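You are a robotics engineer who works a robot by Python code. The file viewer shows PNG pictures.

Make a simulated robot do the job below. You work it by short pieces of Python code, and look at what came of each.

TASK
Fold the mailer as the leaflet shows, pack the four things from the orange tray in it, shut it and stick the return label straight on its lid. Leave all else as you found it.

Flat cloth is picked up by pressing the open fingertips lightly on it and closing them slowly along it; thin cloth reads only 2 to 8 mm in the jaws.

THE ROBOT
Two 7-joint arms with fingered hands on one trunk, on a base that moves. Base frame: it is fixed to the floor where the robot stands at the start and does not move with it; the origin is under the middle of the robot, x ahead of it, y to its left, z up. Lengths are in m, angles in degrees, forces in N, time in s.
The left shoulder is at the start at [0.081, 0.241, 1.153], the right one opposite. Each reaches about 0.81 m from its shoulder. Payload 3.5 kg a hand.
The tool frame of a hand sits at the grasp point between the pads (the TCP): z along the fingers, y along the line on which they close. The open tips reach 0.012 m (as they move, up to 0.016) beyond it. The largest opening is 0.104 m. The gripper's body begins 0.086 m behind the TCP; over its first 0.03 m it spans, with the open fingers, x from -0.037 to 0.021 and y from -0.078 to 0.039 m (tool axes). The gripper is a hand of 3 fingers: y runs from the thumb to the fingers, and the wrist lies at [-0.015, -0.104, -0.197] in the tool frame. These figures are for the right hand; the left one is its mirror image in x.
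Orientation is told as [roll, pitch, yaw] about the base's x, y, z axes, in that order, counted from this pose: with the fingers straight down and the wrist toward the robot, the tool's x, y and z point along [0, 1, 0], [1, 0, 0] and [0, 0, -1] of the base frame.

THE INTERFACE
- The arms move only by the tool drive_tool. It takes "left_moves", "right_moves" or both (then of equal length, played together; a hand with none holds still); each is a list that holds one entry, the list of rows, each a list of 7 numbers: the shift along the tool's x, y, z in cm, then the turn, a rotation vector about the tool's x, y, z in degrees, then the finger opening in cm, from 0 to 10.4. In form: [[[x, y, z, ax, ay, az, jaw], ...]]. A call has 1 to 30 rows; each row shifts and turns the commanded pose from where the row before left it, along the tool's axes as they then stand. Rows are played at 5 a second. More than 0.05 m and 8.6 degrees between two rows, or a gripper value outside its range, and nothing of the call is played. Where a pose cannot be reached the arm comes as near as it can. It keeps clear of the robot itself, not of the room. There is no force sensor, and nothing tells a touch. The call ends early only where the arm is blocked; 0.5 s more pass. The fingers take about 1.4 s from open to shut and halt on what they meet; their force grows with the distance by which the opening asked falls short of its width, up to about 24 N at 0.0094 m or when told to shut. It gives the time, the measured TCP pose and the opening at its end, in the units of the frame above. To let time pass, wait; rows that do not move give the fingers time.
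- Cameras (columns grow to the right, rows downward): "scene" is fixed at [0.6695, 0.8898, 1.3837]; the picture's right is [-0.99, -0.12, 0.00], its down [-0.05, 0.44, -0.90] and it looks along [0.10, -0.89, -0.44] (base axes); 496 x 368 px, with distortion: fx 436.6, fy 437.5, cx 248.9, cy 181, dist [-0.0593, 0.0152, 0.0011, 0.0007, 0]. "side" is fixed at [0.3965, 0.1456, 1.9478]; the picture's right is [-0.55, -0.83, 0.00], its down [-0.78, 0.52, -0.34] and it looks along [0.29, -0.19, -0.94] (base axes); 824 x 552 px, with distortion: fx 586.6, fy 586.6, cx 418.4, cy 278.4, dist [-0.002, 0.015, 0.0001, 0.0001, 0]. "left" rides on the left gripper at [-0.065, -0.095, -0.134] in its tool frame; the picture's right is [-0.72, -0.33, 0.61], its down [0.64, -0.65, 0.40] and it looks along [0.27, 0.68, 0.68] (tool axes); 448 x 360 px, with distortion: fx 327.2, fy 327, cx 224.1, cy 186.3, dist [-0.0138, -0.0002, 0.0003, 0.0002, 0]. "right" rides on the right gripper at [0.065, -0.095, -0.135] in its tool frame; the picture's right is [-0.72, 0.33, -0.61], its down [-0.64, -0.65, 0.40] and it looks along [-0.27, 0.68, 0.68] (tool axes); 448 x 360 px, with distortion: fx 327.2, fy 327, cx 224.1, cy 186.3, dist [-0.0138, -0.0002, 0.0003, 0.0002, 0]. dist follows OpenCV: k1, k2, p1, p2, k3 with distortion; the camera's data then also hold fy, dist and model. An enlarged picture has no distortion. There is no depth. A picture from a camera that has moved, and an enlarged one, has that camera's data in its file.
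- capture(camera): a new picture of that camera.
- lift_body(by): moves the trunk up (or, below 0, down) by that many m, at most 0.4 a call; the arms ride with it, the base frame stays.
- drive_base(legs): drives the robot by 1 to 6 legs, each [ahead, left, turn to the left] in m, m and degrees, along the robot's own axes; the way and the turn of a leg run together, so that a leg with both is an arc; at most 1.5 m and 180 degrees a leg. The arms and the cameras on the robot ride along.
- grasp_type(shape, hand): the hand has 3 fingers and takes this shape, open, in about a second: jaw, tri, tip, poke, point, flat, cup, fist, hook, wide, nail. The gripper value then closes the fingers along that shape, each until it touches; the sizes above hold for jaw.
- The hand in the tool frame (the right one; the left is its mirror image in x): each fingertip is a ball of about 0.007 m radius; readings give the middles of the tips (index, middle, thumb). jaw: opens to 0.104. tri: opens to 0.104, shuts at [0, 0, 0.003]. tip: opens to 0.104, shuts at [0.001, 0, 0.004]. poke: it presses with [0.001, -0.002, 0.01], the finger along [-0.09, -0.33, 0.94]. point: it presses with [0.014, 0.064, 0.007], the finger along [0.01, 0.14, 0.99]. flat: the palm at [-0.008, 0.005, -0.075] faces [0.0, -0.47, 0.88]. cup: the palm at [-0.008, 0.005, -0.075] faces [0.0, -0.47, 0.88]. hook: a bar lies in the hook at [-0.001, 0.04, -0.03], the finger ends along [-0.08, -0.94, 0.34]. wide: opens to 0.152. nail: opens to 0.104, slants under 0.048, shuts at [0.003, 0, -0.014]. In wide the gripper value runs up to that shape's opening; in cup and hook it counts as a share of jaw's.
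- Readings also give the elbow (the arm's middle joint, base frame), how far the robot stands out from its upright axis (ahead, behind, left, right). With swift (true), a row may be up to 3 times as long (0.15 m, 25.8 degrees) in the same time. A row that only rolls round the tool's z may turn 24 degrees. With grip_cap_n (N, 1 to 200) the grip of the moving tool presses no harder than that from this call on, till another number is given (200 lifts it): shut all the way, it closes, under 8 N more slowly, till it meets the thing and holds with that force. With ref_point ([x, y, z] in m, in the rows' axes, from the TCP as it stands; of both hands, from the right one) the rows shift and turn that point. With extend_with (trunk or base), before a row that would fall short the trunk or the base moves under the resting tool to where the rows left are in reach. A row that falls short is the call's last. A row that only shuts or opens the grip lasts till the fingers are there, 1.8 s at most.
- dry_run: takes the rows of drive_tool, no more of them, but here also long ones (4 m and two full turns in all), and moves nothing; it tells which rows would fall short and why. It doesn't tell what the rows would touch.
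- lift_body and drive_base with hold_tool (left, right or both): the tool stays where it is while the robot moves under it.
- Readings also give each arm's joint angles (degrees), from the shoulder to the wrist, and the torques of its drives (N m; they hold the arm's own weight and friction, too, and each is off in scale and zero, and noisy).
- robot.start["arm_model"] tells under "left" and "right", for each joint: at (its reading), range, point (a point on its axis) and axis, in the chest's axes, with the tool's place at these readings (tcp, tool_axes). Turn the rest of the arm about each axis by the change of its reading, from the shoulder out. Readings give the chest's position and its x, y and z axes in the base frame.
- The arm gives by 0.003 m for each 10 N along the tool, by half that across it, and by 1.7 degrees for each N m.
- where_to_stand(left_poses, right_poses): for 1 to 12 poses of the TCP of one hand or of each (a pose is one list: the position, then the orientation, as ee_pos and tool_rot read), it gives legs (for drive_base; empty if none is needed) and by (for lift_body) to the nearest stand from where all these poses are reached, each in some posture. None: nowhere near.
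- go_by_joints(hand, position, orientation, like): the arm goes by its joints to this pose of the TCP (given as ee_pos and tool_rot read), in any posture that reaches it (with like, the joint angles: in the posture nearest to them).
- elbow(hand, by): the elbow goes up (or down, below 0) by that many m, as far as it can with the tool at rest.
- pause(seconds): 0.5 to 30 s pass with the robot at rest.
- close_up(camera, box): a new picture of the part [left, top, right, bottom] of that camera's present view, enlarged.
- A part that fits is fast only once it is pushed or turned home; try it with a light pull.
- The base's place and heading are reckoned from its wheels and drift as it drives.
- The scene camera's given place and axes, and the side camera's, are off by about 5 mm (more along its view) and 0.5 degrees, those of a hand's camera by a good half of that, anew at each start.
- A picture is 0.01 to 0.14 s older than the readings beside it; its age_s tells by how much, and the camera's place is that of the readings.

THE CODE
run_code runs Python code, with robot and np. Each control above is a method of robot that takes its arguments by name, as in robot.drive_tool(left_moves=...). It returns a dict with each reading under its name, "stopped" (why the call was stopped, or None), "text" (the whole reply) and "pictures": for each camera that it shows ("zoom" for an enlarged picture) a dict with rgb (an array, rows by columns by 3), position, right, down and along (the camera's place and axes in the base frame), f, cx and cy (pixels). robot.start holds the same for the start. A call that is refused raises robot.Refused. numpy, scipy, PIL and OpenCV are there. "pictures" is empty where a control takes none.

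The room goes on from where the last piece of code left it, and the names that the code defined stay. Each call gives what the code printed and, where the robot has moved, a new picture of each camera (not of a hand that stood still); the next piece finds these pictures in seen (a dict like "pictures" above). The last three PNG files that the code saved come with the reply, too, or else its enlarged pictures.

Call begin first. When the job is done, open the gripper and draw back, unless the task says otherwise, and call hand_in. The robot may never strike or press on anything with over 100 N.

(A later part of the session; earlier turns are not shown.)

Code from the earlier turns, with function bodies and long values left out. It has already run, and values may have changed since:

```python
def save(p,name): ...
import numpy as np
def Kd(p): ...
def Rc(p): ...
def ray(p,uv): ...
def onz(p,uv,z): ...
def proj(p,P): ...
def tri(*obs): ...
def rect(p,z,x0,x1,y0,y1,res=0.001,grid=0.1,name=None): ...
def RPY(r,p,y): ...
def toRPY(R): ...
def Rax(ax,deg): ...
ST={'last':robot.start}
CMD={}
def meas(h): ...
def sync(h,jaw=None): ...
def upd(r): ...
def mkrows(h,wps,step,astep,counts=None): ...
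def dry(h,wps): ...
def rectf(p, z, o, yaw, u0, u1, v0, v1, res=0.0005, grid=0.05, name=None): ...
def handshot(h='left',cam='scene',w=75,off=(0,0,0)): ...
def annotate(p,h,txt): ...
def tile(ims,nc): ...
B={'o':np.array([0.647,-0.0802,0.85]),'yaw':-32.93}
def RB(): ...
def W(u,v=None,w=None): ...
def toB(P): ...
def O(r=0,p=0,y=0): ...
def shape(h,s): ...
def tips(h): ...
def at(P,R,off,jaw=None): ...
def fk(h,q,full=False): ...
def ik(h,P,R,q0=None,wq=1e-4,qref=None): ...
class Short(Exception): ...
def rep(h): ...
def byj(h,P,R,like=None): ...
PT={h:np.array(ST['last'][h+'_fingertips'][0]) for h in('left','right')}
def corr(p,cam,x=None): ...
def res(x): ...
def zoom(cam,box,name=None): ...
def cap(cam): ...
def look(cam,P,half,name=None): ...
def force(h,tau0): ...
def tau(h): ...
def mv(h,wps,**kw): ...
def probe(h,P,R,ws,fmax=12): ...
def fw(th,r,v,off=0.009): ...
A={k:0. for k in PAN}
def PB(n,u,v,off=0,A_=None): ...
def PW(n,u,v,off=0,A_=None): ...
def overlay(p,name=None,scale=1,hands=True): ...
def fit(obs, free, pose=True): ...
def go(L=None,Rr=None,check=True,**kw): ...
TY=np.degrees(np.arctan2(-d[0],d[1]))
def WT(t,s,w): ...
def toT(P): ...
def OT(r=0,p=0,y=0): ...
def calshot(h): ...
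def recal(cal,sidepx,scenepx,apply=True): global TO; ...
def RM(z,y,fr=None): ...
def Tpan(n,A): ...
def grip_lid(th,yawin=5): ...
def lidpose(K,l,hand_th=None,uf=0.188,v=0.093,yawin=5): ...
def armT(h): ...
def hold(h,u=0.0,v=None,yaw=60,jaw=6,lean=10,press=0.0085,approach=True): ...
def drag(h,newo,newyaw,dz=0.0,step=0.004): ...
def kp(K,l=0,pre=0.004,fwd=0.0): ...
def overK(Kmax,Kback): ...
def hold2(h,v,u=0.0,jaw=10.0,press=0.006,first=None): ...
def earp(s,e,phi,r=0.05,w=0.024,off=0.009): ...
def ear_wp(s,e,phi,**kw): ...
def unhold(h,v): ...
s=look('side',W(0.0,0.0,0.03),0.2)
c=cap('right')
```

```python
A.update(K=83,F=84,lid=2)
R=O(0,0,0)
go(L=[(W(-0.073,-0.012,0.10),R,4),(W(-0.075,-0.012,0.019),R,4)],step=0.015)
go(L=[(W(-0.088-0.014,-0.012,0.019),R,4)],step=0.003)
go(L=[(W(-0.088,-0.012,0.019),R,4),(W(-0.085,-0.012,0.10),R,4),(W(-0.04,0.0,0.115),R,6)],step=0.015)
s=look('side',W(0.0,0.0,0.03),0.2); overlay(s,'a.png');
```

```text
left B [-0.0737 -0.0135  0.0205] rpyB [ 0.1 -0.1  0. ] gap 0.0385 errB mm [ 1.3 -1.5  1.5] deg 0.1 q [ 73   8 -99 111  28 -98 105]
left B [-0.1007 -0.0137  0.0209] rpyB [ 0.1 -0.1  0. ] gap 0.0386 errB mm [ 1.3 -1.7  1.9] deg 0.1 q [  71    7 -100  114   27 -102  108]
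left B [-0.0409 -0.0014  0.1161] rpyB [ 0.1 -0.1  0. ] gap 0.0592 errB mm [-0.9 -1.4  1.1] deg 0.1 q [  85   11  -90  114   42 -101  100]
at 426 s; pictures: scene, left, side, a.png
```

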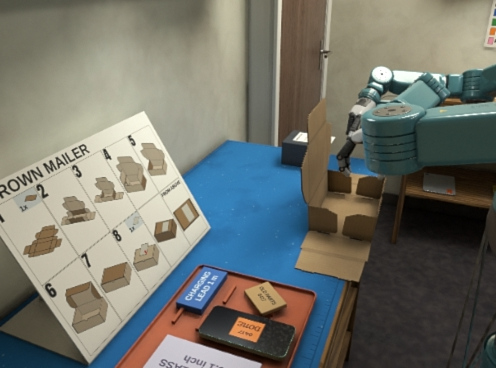

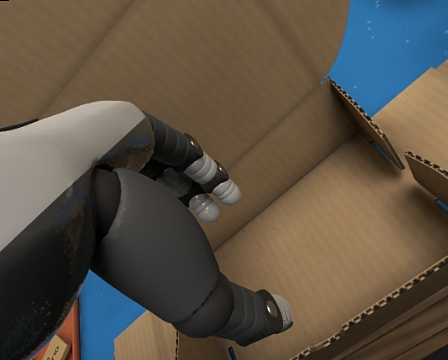

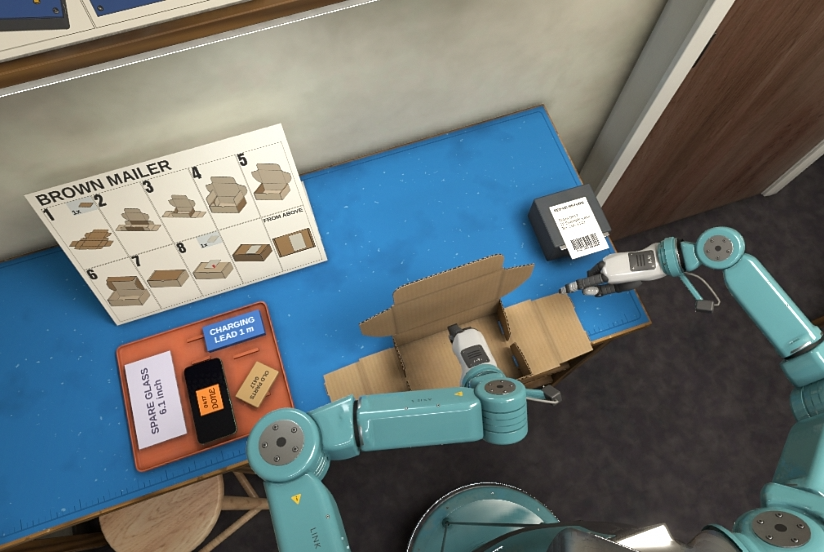

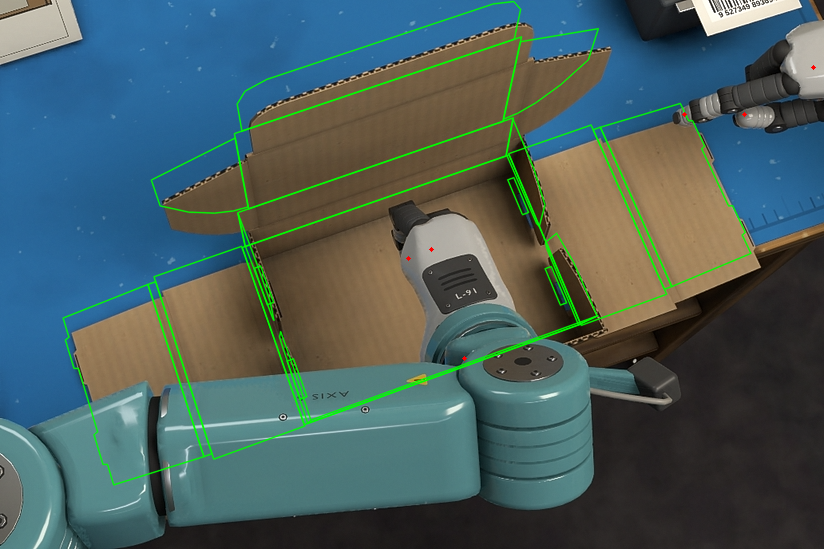

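```python
fit([(s,(72,333),'base',.063,.248),(s,(760,268),'base',-.063,-.248),(s,(675,309),'base',-.07,-.176),(s,(601,141),'base',.07,-.176),(s,(163,291),'base',.07,.176),(s,(162,204),'lid',.243,.155),(s,(611,48),'lid',.243,-.155),(s,(605,331),'F',-.136,-.105),(s,(523,138),'K',.136,-.105)],['K','lid','F'])
print(toT(B['o']),B['yaw']-TY)
r=upd(robot.elbow(hand='left',by=-0.12)); sync('left')
def hold3(h,v,u=-0.006,jaw=7.5,press=0.006,yaw=0,first=None):
    R=O(0,0,yaw)
    mv(h,([] if first is None else first)+[(W(u-0.004,v,0.11),R,6.5)],quiet=True)
    mv(h,[(W(u-0.002,v,0.05),R,6.5),(W(u,v,0.02),R,jaw)],step=0.012,quiet=True); upd(robot.pause(seconds=0.5)); t0=tau(h)
    mv(h,[(W(u,v,press),R,jaw)],step=0.004); print('hold force',force(h,t0),'tips',toB(tips(h)).round(3).tolist())
hold3('left',-0.015)
Rs=O(0,-42,25)
go(Rr=[at(W(-0.02,-0.24,0.1),O(0,-25,55),PT['right']),at(W(-0.09,-0.2,0.06),O(0,-38,35),PT['right']),at(W(-0.1,-0.17,0.0),Rs,PT['right']),at(W(-0.09,-0.165,-0.02),Rs,PT['right'])],step=0.02)
s=look('side',W(-0.02,-0.1,0.0),0.14); overlay(s,'a.png');
```

```text
B [ 0.5381 -0.0527  0.854 ] -14.47 {'K': 86.2, 'lid': -1.2, 'F': 85.2} res mm [1.3 0.6 0.9 1.5 1.3 1.  1.  1.3 1. ]
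[0.0374 0.374  0.    ] 1.6757308324402036
left B [-0.0018 -0.0153  0.0127] rpyB [ 0.1 -0.5  0.2] gap 0.0754 errB mm [ 4.2 -0.3  6.7] deg 0.5 q [ 58   8 -80 100  15 -95  82]
hold force [-0.4  1.1 10.2] tips [[0.042, -0.021, 0.009], [0.042, -0.004, 0.009], [-0.048, -0.014, 0.009]]
right B [-0.1267 -0.1972 -0.0581] rpyB [  0.4 -42.3  25.3] gap 0.0002 errB mm [-0.6 -0.5  3.4] deg 0.7 q [ -34   20    2  112  127  -22 -115]
at 436 s; pictures: scene, right, left, side, a.png
```

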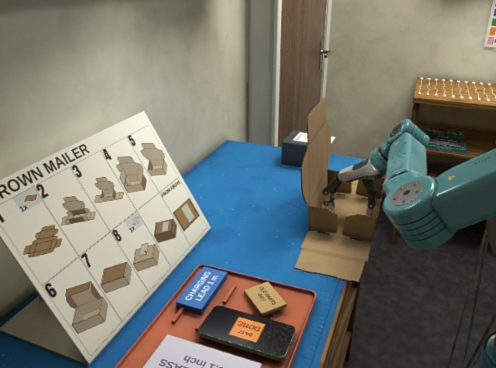

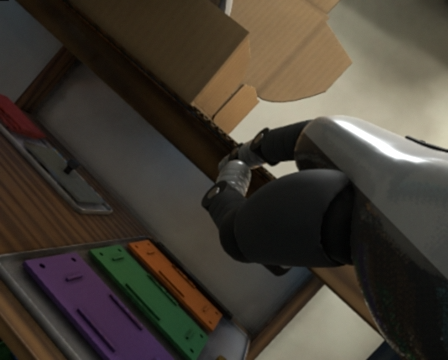

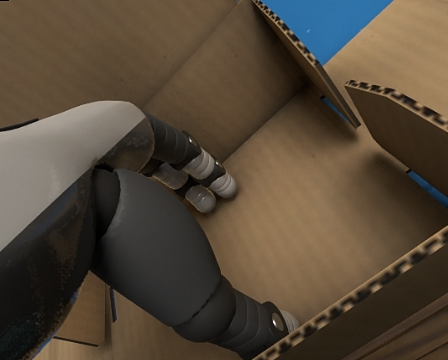

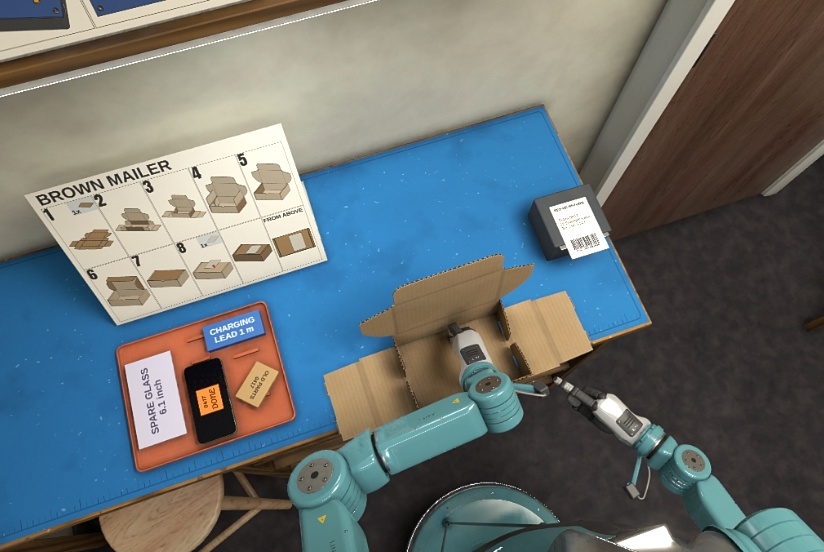

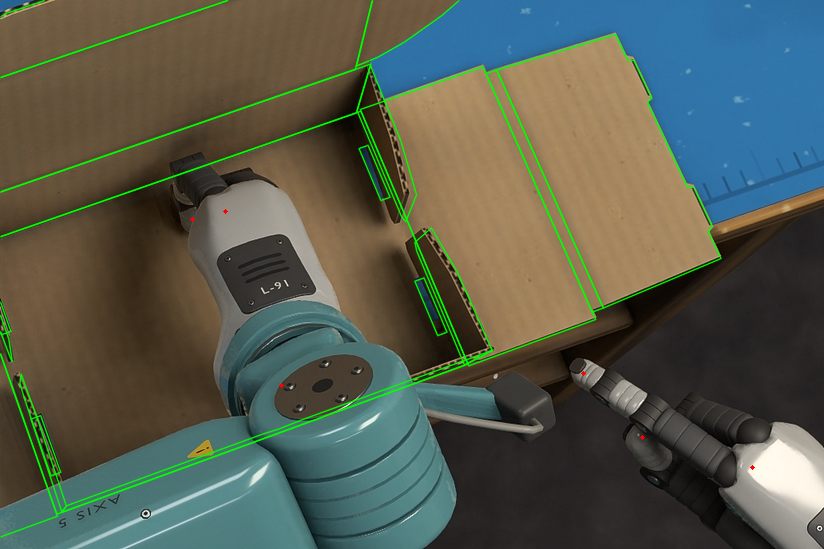

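```python
def sp(s,th,r,u,off=0.009):
    t=np.radians(th); return W(u,s*(0.1075+r*np.cos(t)+off*np.sin(t)),0.001+r*np.sin(t)-off*np.cos(t))
go(Rr=[at(W(-0.059,-0.165,-0.02),Rs,PT['right']),at(W(-0.059,-0.165,0.0),Rs,PT['right']),at(sp(-1,25,0.057,-0.054,0.013),Rs,PT['right']),at(sp(-1,40,0.057,-0.05,0.013),O(0,-40,28),PT['right'])],step=0.006)
A['SR']=42; overlay(look('side',W(-0.02,-0.1,0.0),0.14),'a.png')
go(Rr=[at(sp(-1,th,0.056,-0.045,o),O(0,p,y),PT['right']) for th,o,p,y in((55,0.012,-38,32),(70,0.01,-35,36),(82,0.009,-32,40),(90,0.009,-32,40))],step=0.006)
A['SR']=88; overlay(look('side',W(-0.02,-0.1,0.03),0.14),'b.png');
```

```text
right B [-0.087  -0.1936 -0.0127] rpyB [  0.3 -40.1  28.1] gap 0.096 errB mm [-1.4  0.2 -0.5] deg 0.4 q [ -28   41   -8  120  127   -4 -100]
right B [-0.0783 -0.1628  0.0252] rpyB [ -0.  -31.9  39.7] gap 0.096 errB mm [-1.7 -2.2  1.1] deg 0.3 q [  5  70 -44 128 145  12 -97]
at 442 s; pictures: scene, right, left, side, a.png, b.png
```

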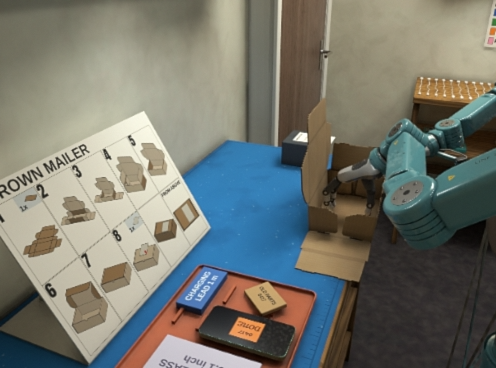

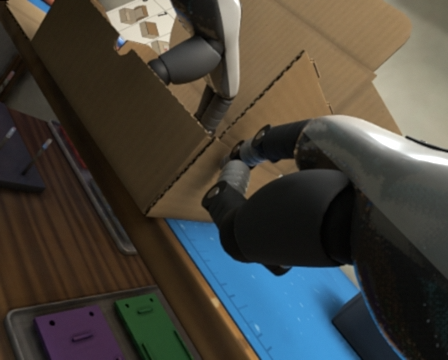

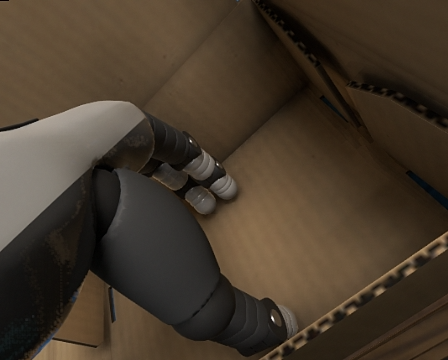

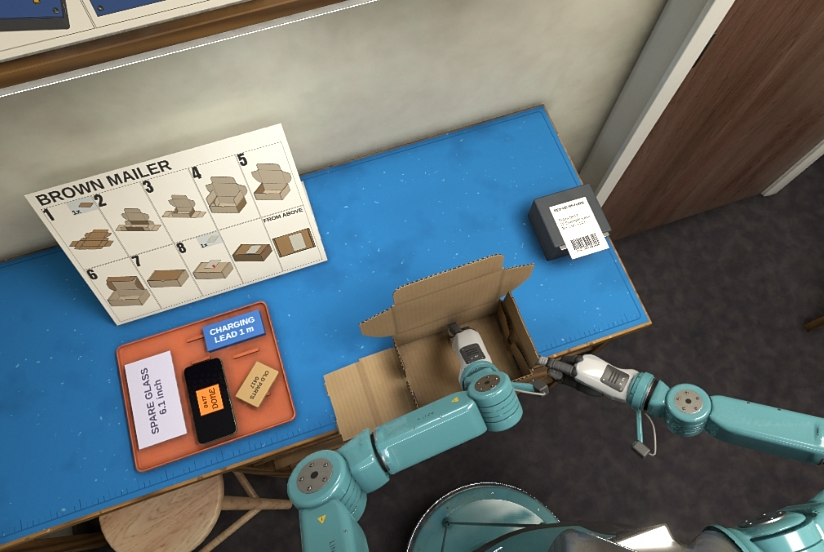

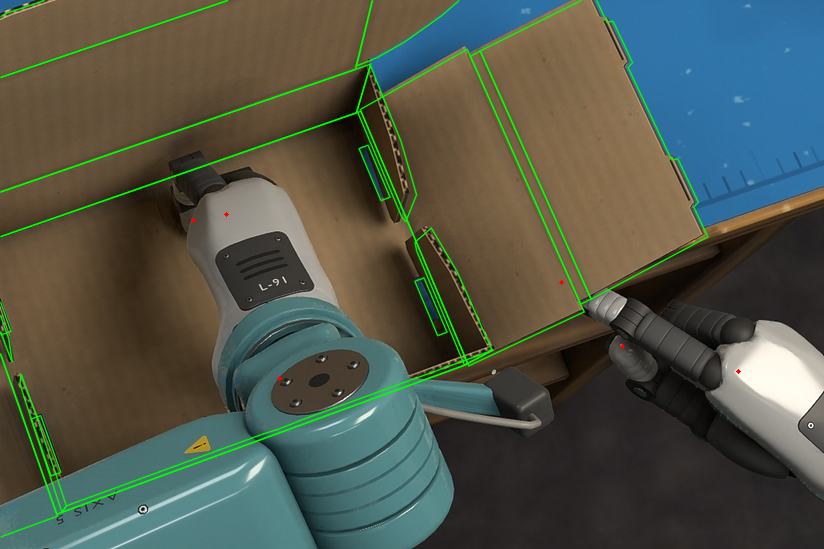

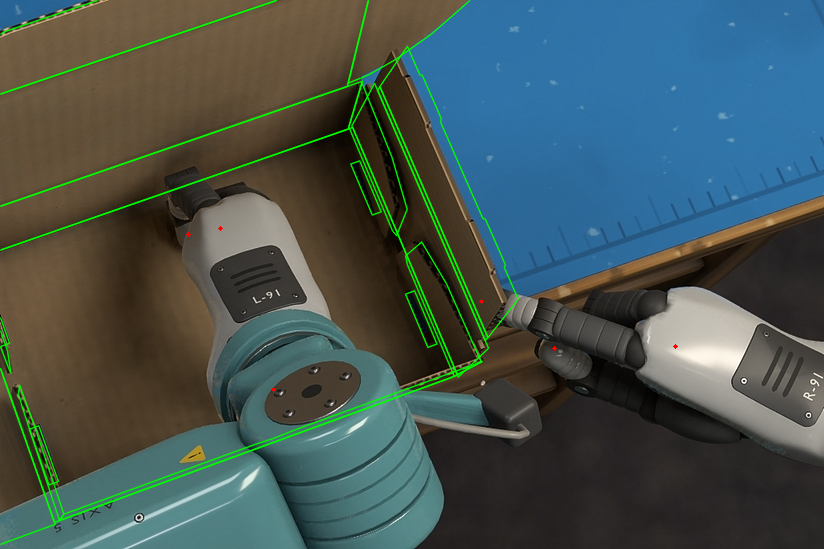

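```python
go(Rr=[at(sp(-1,th,0.056,-0.048,0.012),O(0,-32,42),PT['right']) for th in (75,60,45)]+[at(W(-0.09,-0.19,0.04),O(0,-30,45),PT['right'])],step=0.012)
s=look('side',W(-0.02,-0.1,0.03),0.14); A['SR']=55; overlay(s,'a.png')
go(Rr=[at(W(-0.08,-0.25,0.1),O(0,-25,55),PT['right'])])
Pq,Rq=W(0.0,-0.3,0.16),O(0,-30,80)
q,e_=ik('right',Pq,Rq,q0=[42,58,-36,85,114,-66,-68]); print(q,e_)
byj('right',Pq,Rq,like=q); shape('right','jaw'); go(Rr=[(None,None,5.5)]); print(ST['last']['right_fingertips'])
R=CMD['left'][1]
go(L=[(W(-0.006,-0.015,0.022),R),(W(-0.006,0.03,0.022),R)],step=0.012,quiet=True); t0=tau('left')
go(L=[(W(-0.006,0.03,0.006),R)],step=0.004); print(force('left',t0))
s=look('side',W(-0.0,-0.08,0.03),0.15); overlay(s,'b.png'); overlay(cap('right'),'c.png',2);
```

```text
right B [-0.1194 -0.2386  0.0106] rpyB [  0.  -30.4  45.3] gap 0.0 errB mm [-1.  -1.1  1.6] deg 0.5 q [-37  65   3 122 139 -15 -96]
right B [-0.101  -0.3036  0.0767] rpyB [ -0.2 -25.1  55.3] gap 0.0 errB mm [0.2 0.1 2.9] deg 0.3 q [-45  72  29 115 135 -39 -82]
[ 40.8  62.  -26.5  80.8 131.  -81.4 -78.9] 0.0
right B [-0.0008 -0.3004  0.1609] rpyB [  0.  -30.2  80. ] gap 0.0 errB mm [-0.8 -0.4  0.9] deg 0.2 q [ 39  60 -22  81 129 -83 -78]
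right B [-0.0008 -0.3006  0.1608] rpyB [  0.  -30.2  80. ] gap 0.0556 errB mm [-0.  -0.2 -0.1] deg 0.0 q [ 39  60 -22  81 129 -83 -78]
[[0.0059, 0.035, 0.0042], [-0.0103, 0.0357, 0.0033], [-0.0004, -0.0347, 0.003]]
left B [-0.0024  0.0278  0.0125] rpyB [-0.1 -0.4 -0. ] gap 0.0741 errB mm [ 3.6 -2.2  6.5] deg 0.4 q [ 57  16 -79 107  16 -94  81]
[-0.7  0.3  9.5]
at 455 s; pictures: scene, right, left, side, a.png, b.png, c.png
```

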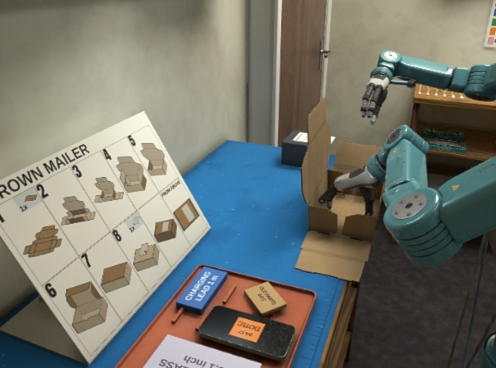

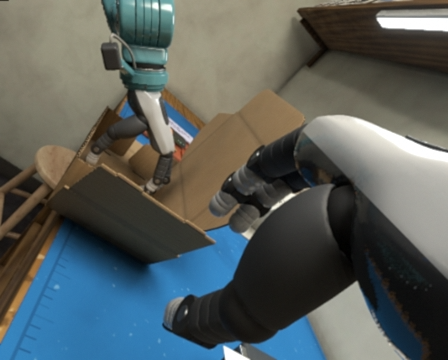

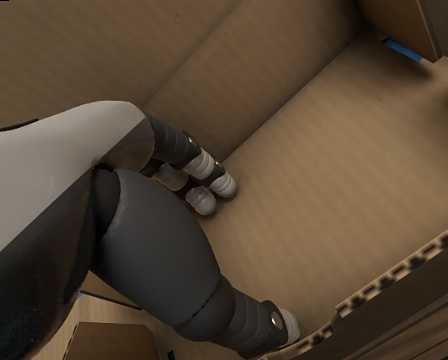

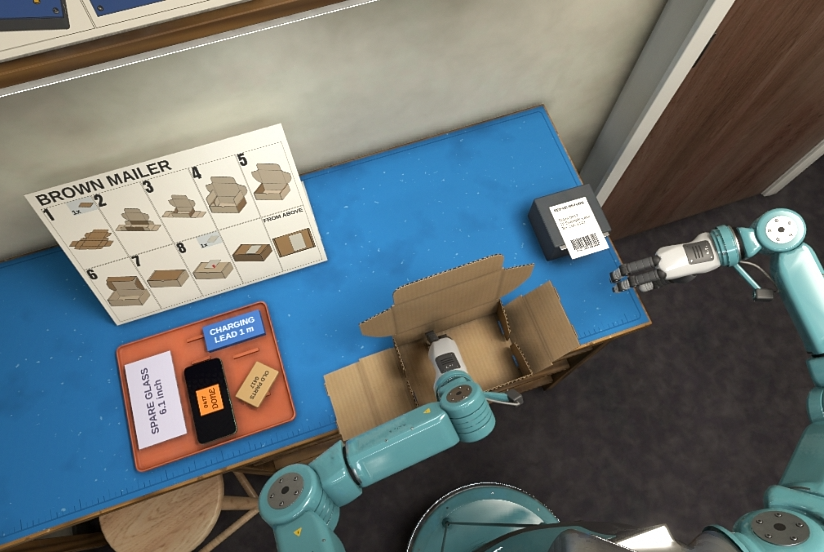

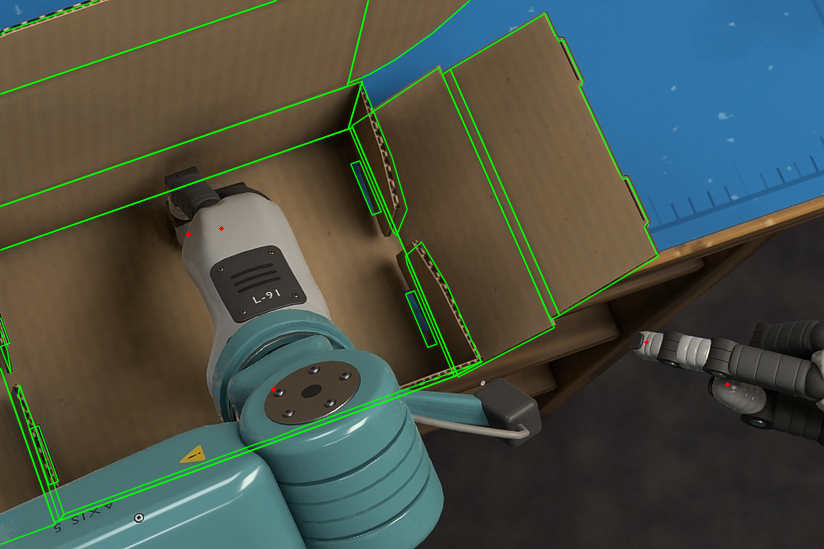

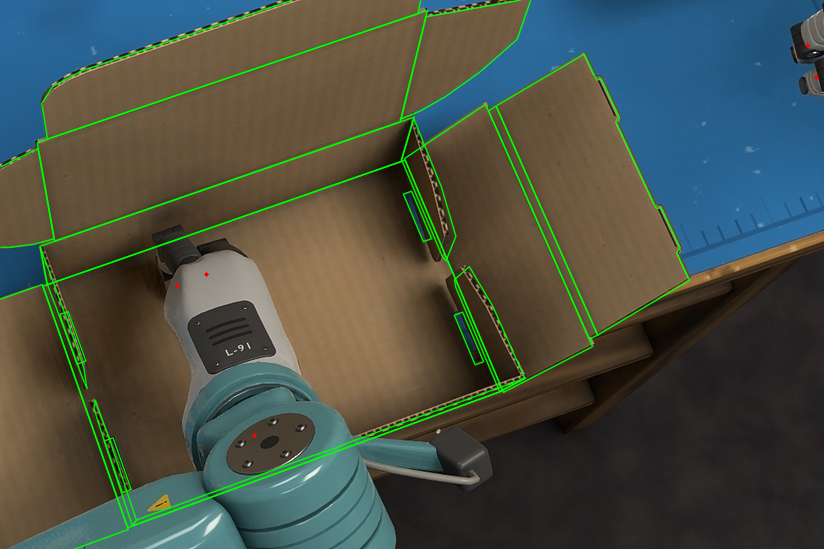

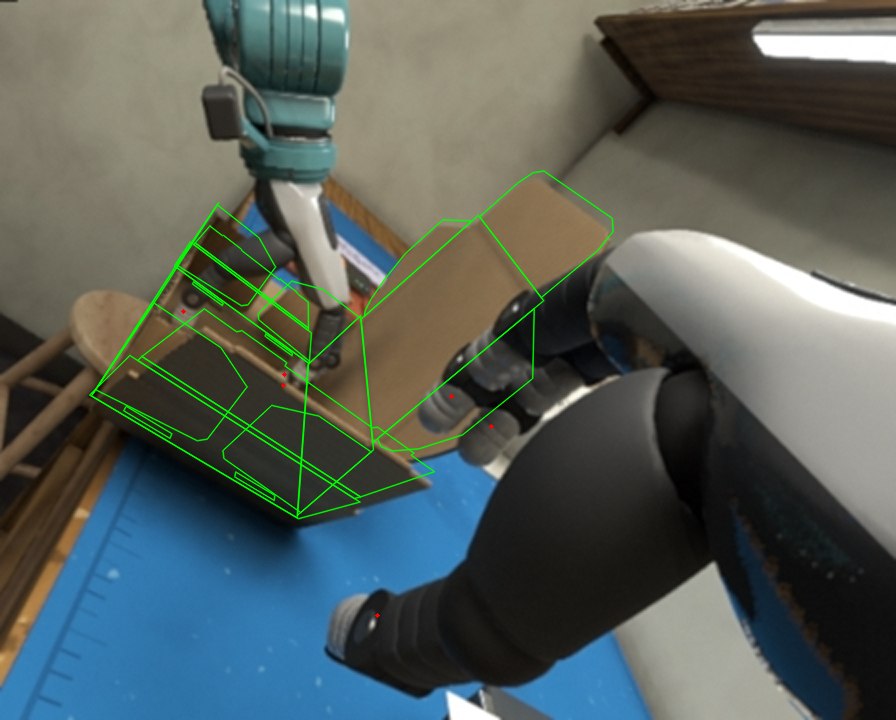

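```python
def inner_tip(s,S,psi,ri=0.048,off=0.009):
    n='L' if s==1 else 'R'
    p=PB('I'+n,0.0,s*(0.182+ri),-off,{'S'+n:S,'P'+n:psi/2,'I'+n:psi/2}); return np.array([abs(p[1]),p[2]])
def two_tip(s,f,t,u=-0.002,yaw=86):
    d=f-t; dist=np.linalg.norm(d); pitch=-np.degrees(np.arctan2(d[1],-d[0])); R=O(0,pitch,-s*yaw); m=(f+t)/2
    return (W(u,s*m[0],m[1])-R[:,2]*0.0035,R,float(np.clip((dist-0.0145)*100,0,10.4)))
def roll_wp(s,S,psi,pitch=None,thumb=None,dist=0.07,**kw):
    f=inner_tip(s,S,psi,**kw)
    t=np.array(thumb) if thumb is not None else f+dist*np.array([np.cos(np.radians(pitch)),np.sin(np.radians(pitch))])
    return two_tip(s,f,t)
pa=[roll_wp(-1,50,0,-42,off=0.03),roll_wp(-1,55,0,-42,off=0.014),roll_wp(-1,66,8,-42,off=0.011),roll_wp(-1,78,18,-42),roll_wp(-1,90,30,-42),roll_wp(-1,90,45,-42),roll_wp(-1,90,60,-40)]
pb=[roll_wp(-1,90,75,thumb=(0.117,0.056)),roll_wp(-1,90,90,thumb=(0.1155,0.052))]
pc=[roll_wp(-1,90,105,thumb=(0.1155,0.05)),roll_wp(-1,90,120,thumb=(0.1155,0.046)),roll_wp(-1,90,135,thumb=(0.1155,0.042)),roll_wp(-1,90,150,thumb=(0.1155,0.037)),roll_wp(-1,90,165,thumb=(0.1155,0.031)),roll_wp(-1,90,180,thumb=(0.1155,0.025))]
for w_ in pa+pb+pc: print(toB(w_[0]).round(3),toRPY(RB().T@w_[1]).round(0),round(w_[2],1))
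print(dry('right',pa+pb+pc))
go(Rr=pa[:1],step=0.015); go(Rr=pa[1:5],step=0.006)
A.update(SR=90,PR=15,IR=15); overlay(look('side',W(-0.0,-0.08,0.05),0.15),'a.png'); overlay(cap('right'),'c.png',2);
```

```text
[-0.002 -0.238  0.055] [  0. -42.  86.] 5.5
[-0.002 -0.218  0.072] [  0. -42.  86.] 5.6
[-0.002 -0.19   0.092] [  0. -42.  86.] 5.6
[-0.002 -0.154  0.102] [  0. -42.  86.] 5.6
[-0.002 -0.118  0.101] [  0. -42.  86.] 5.6
[-0.002 -0.106  0.095] [  0. -42.  86.] 5.6
[-0.002 -0.096  0.087] [  0. -40.  86.] 5.5
[-0.002 -0.09   0.079] [  0. -35.  86.] 5.5
[-0.002 -0.087  0.07 ] [ -0. -27.  86.] 5.3
[-0.002 -0.086  0.063] [  0. -18.  86.] 5.0
[-0.002 -0.086  0.055] [  0. -10.  86.] 4.6
[-0.002 -0.089  0.047] [ 0. -2. 86.] 3.9
[-0.002 -0.092  0.039] [ 0.  4. 86.] 3.1
[-0.002 -0.097  0.032] [ 0.  8. 86.] 2.1
[-0.002 -0.103  0.027] [ 0.  9. 86.] 0.9
every row is in reach
right fingertips at the last pose, as now bent (base frame): [[0.516, -0.119, 0.87], [0.532, -0.124, 0.87], [0.5, -0.186, 0.882]]
right B [-0.0029 -0.2378  0.0546] rpyB [ -0.2 -41.8  85.9] gap 0.0555 errB mm [-0.7 -0.3 -0.1] deg 0.4 q [ 34  45 -26  66 130 -86 -96]
right B [-0.0026 -0.1183  0.0998] rpyB [ -0.2 -41.8  85.9] gap 0.0549 errB mm [-0.5 -0.2 -0.7] deg 0.4 q [ 34  41 -30  89 123 -68 -80]
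at 462 s; pictures: scene, right, side, a.png, c.png
```

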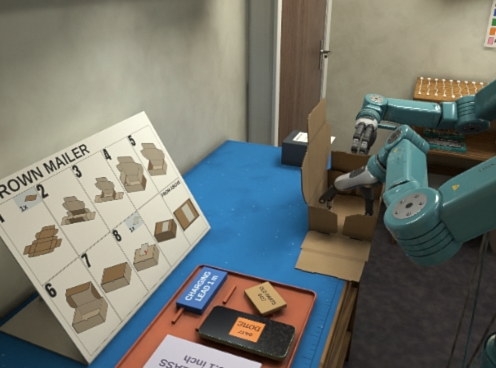

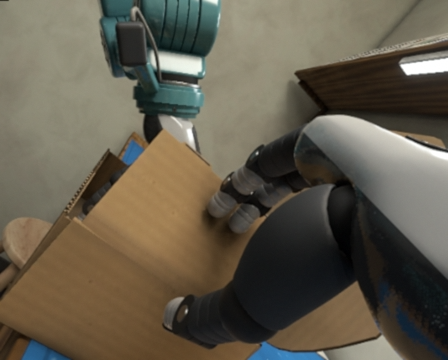

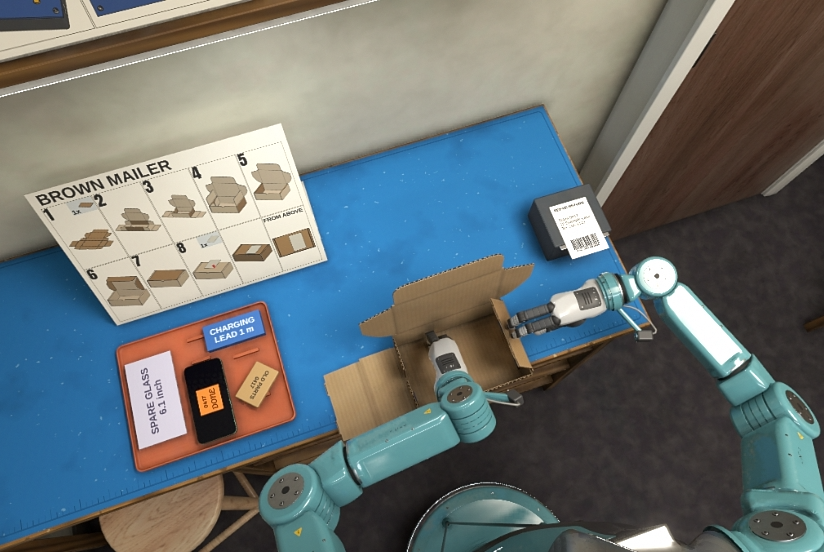

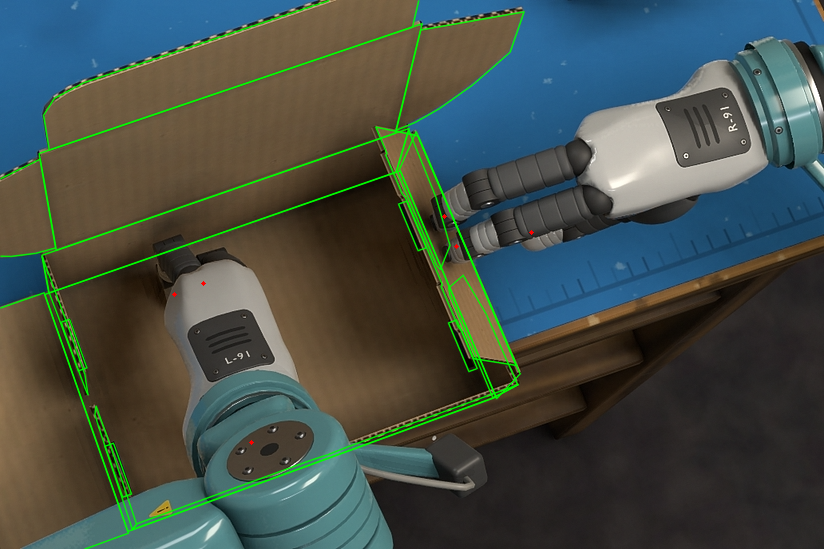

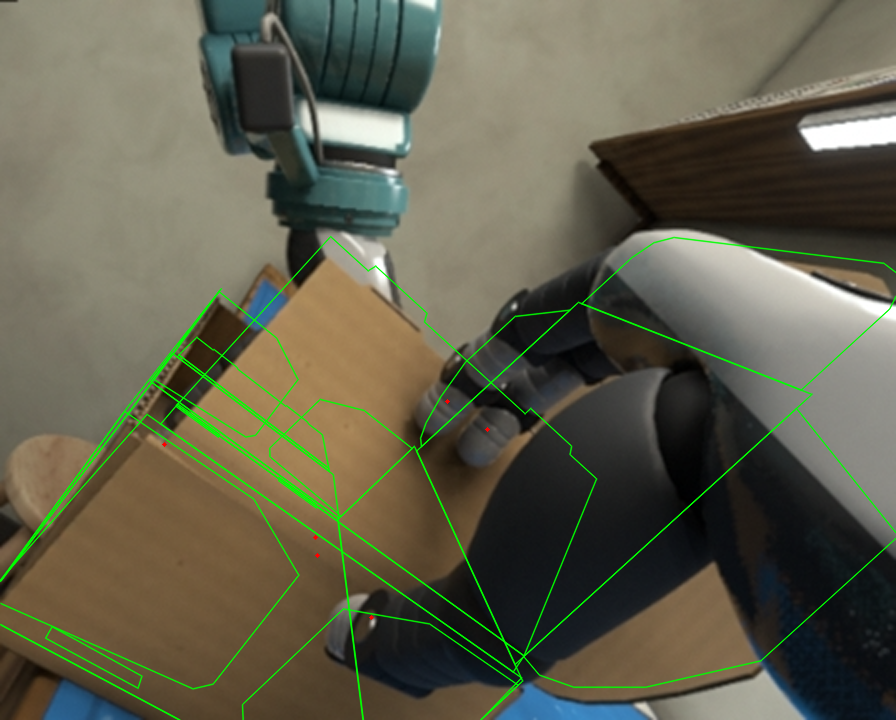

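```python
go(Rr=pa[5:]+pb,step=0.005,astep=3)
A.update(SR=90,PR=45,IR=45); overlay(look('side',W(-0.0,-0.08,0.05),0.13),'a.png'); print(toB(tips('right')))
go(Rr=pc[:2],step=0.005,astep=3)
A.update(SR=90,PR=60,IR=60); overlay(look('side',W(-0.0,-0.08,0.05),0.13),'b.png'); print(toB(tips('right')))
```

```text
right B [-0.0028 -0.0878  0.0694] rpyB [ -0.2 -26.7  86. ] gap 0.0537 errB mm [-0.7 -0.8 -1.1] deg 0.4 q [ 41  41 -41  94 107 -62 -66]
[[-0.0062 -0.0558  0.0815]
 [ 0.0103 -0.0562  0.0813]
 [-0.0042 -0.1165  0.0509]]
right B [-0.0021 -0.0873  0.0543] rpyB [ 0.  -9.8 85.9] gap 0.0459 errB mm [-0.  -0.8 -0.3] deg 0.1 q [ 50  40 -51  98  91 -66 -49]
[[-0.0061 -0.0601  0.0559]
 [ 0.0117 -0.0569  0.0565]
 [-0.0038 -0.1159  0.0476]]
at 467 s; pictures: scene, right, side, a.png, b.png
```

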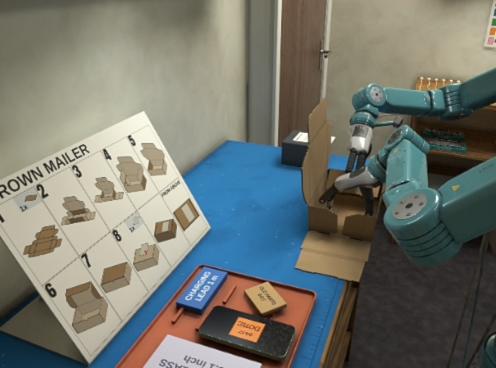

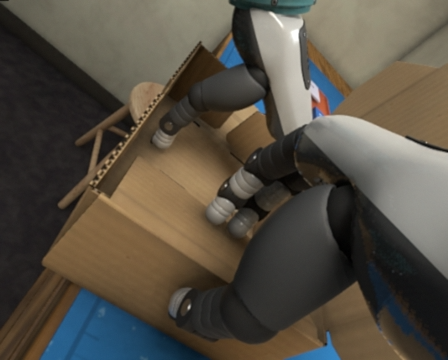

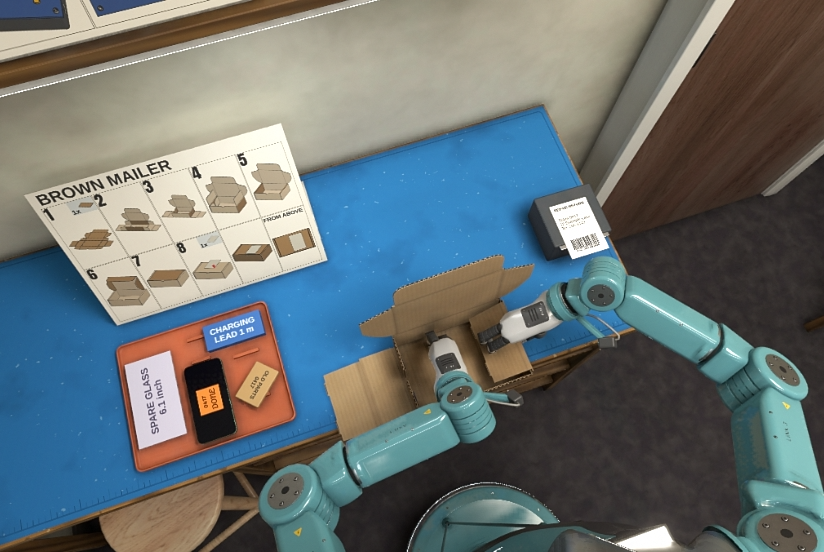

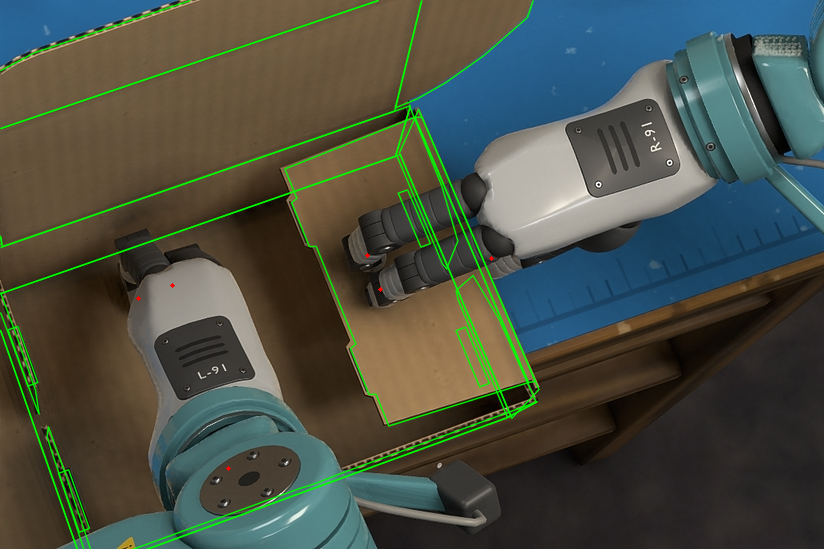

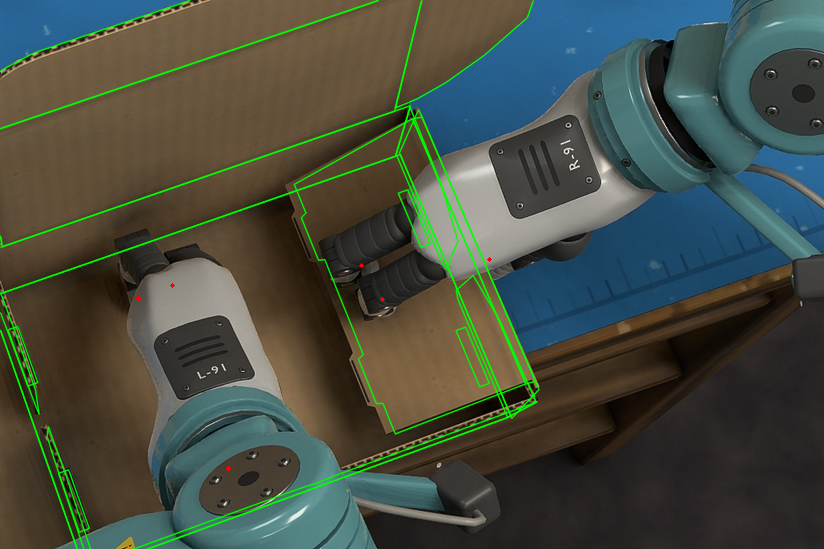

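```python
pc2=[roll_wp(-1,90,135,thumb=(0.115,0.042)),roll_wp(-1,90,150,thumb=(0.115,0.034)),roll_wp(-1,90,165,thumb=(0.115,0.026))]
go(Rr=pc2,step=0.004,astep=3,grip_cap_n=24)
A.update(SR=90,PR=82,IR=82); overlay(look('side',W(-0.0,-0.08,0.03),0.11),'a.png'); print(toB(tips('right')))
go(Rr=[(W(-0.002,-0.103,0.026),O(0,1,88),0.6)],step=0.003,astep=3)
go(Rr=[(None,None,0)]); upd(robot.pause(seconds=0.5)); print(toB(tips('right')),ST['last']['right_finger_gap'])
look('left',W(0.0,-0.1,0.01),0.07,'b.png'); look('side',W(-0.0,-0.08,0.03),0.11,'c.png');
```

```text
right B [-0.0018 -0.0993  0.0292] rpyB [ 0.  -0.4 85.8] gap 0.0275 errB mm [ 0.2 -1.5 -0.4] deg 0.2 q [ 53  38 -55  97  83 -69 -44]
[[-0.0058 -0.0828  0.0257]
 [ 0.0111 -0.0817  0.0274]
 [-0.0032 -0.116   0.0269]]
right B [-0.0031 -0.1011  0.029 ] rpyB [-0.1  0.7 88.2] gap 0.0218 errB mm [-1.1  1.9  3. ] deg 0.4 q [ 54  38 -56  96  84 -71 -46]
right B [-0.0009 -0.1006  0.0294] rpyB [-0.1  0.8 88.1] gap 0.0211 errB mm [1.1 2.4 3.4] deg 0.2 q [ 54  38 -56  96  83 -71 -46]
[[-0.0072 -0.0861  0.0263]
 [ 0.0093 -0.0859  0.0267]
 [-0.0021 -0.1135  0.0286]] 0.0212
at 473 s; pictures: scene, right, side, a.png, b.png, c.png
```

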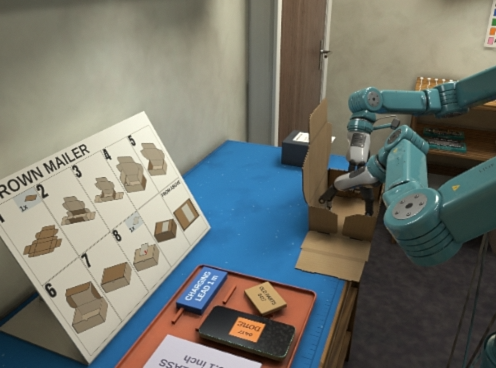

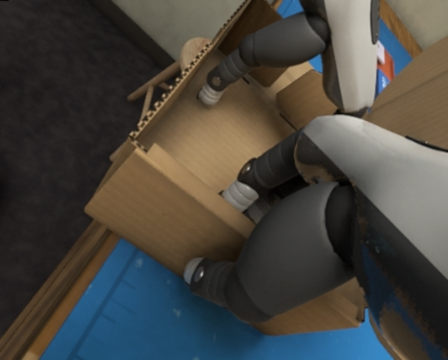

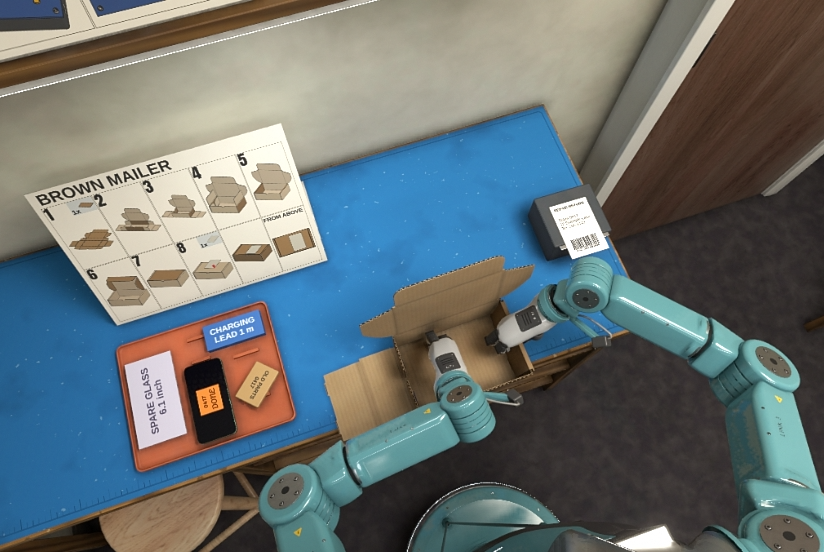

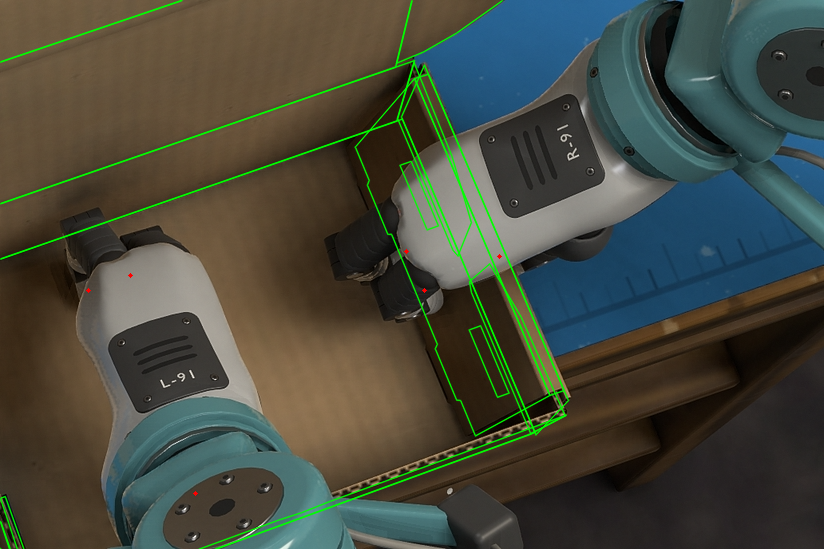

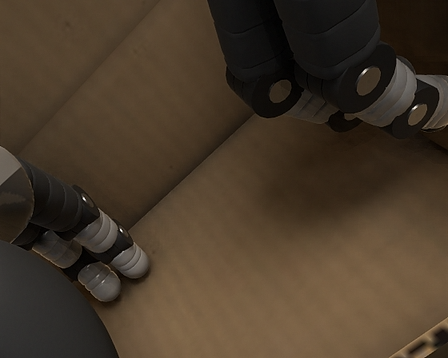

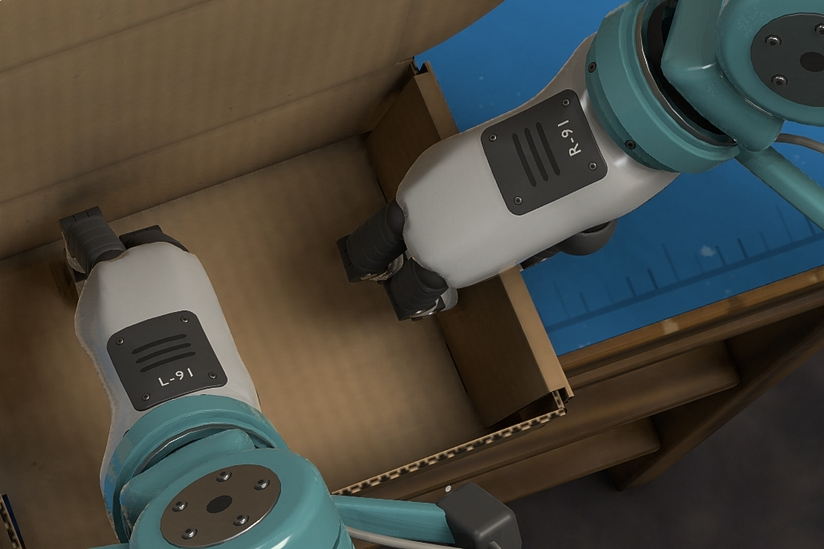

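```python
A.update(SR=90,PR=90,IR=80)
s=look('side',W(-0.04,-0.1,0.03),0.05); overlay(s,'a.png'); save(s,'b.png')
c=look('right',W(-0.06,-0.104,0.06),0.03,'c.png')
print(ST['last']['right_fingertips'])
```

```text
[[0.0068, 0.0146, 0.0028], [-0.0097, 0.0154, 0.0024], [0.0007, -0.0126, 0.0009]]
at 476 s; pictures: a.png, b.png, c.png
```

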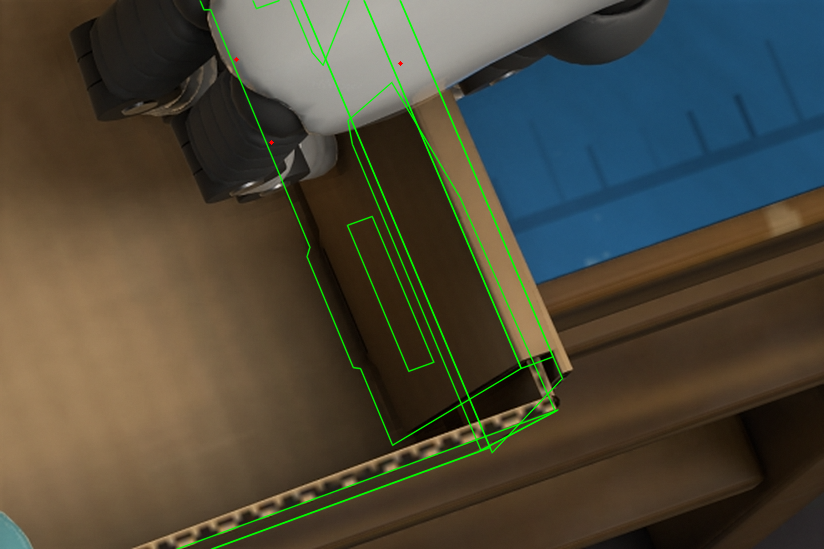

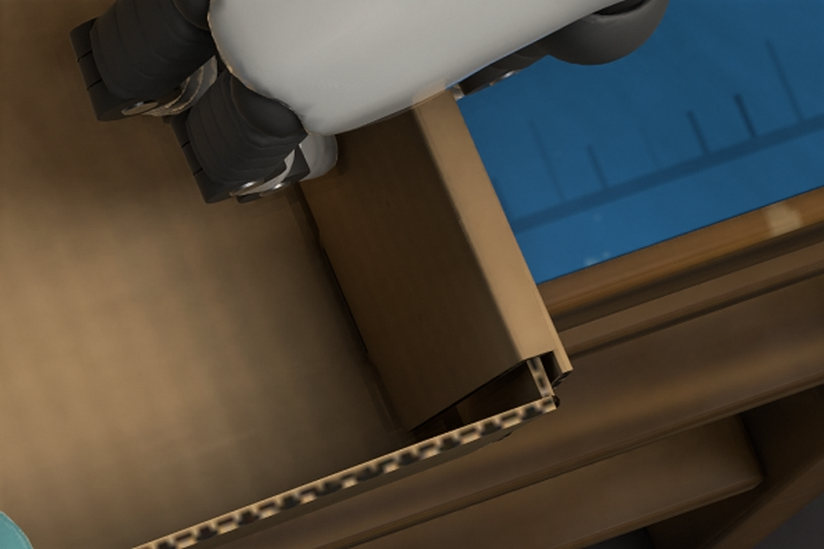

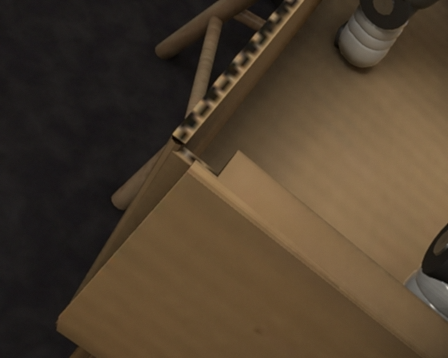

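```python
go(Rr=[(W(-0.002,-0.1005,0.029),O(0,1,89),2.4)],grip_cap_n=200,step=0.003); print(toB(tips('right')))
go(Rr=[(W(-0.002,-0.100,0.0145),O(0,0,90),2.4)],step=0.003); print(toB(tips('right')))
go(Rr=[(None,None,0)]); upd(robot.pause(seconds=1)); print(toB(tips('right')),ST['last']['right_finger_gap'])
s=look('side',W(-0.04,-0.1,0.03),0.05,'a.png')
```

```text
right B [-0.0026 -0.1019  0.0288] rpyB [ 0.1  1.1 89. ] gap 0.0202 errB mm [-0.6 -1.4 -0.2] deg 0.1 q [ 54  37 -56  95  84 -72 -47]
[[-0.0083 -0.0896  0.026 ]
 [ 0.0086 -0.0887  0.0269]
 [-0.0037 -0.1154  0.0285]]
right B [-0.0022 -0.102   0.0132] rpyB [-0.2  0.1 90.1] gap 0.0236 errB mm [-0.2 -2.  -1.3] deg 0.2 q [ 52  37 -56  93  84 -70 -51]
[[-0.0079 -0.0886  0.0094]
 [ 0.009  -0.0888  0.013 ]
 [-0.0009 -0.1152  0.0138]]
right B [-0.0031 -0.1006  0.013 ] rpyB [-0.2  0.  90. ] gap 0.0034 errB mm [-1.1 -0.6 -1.5] deg 0.2 q [ 52  37 -56  93  84 -70 -51]
[[-0.0106 -0.0966  0.0089]
 [ 0.0062 -0.0959  0.0102]
 [-0.0039 -0.1144  0.0111]] 0.0031
at 481 s; pictures: scene, right, side, a.png
```

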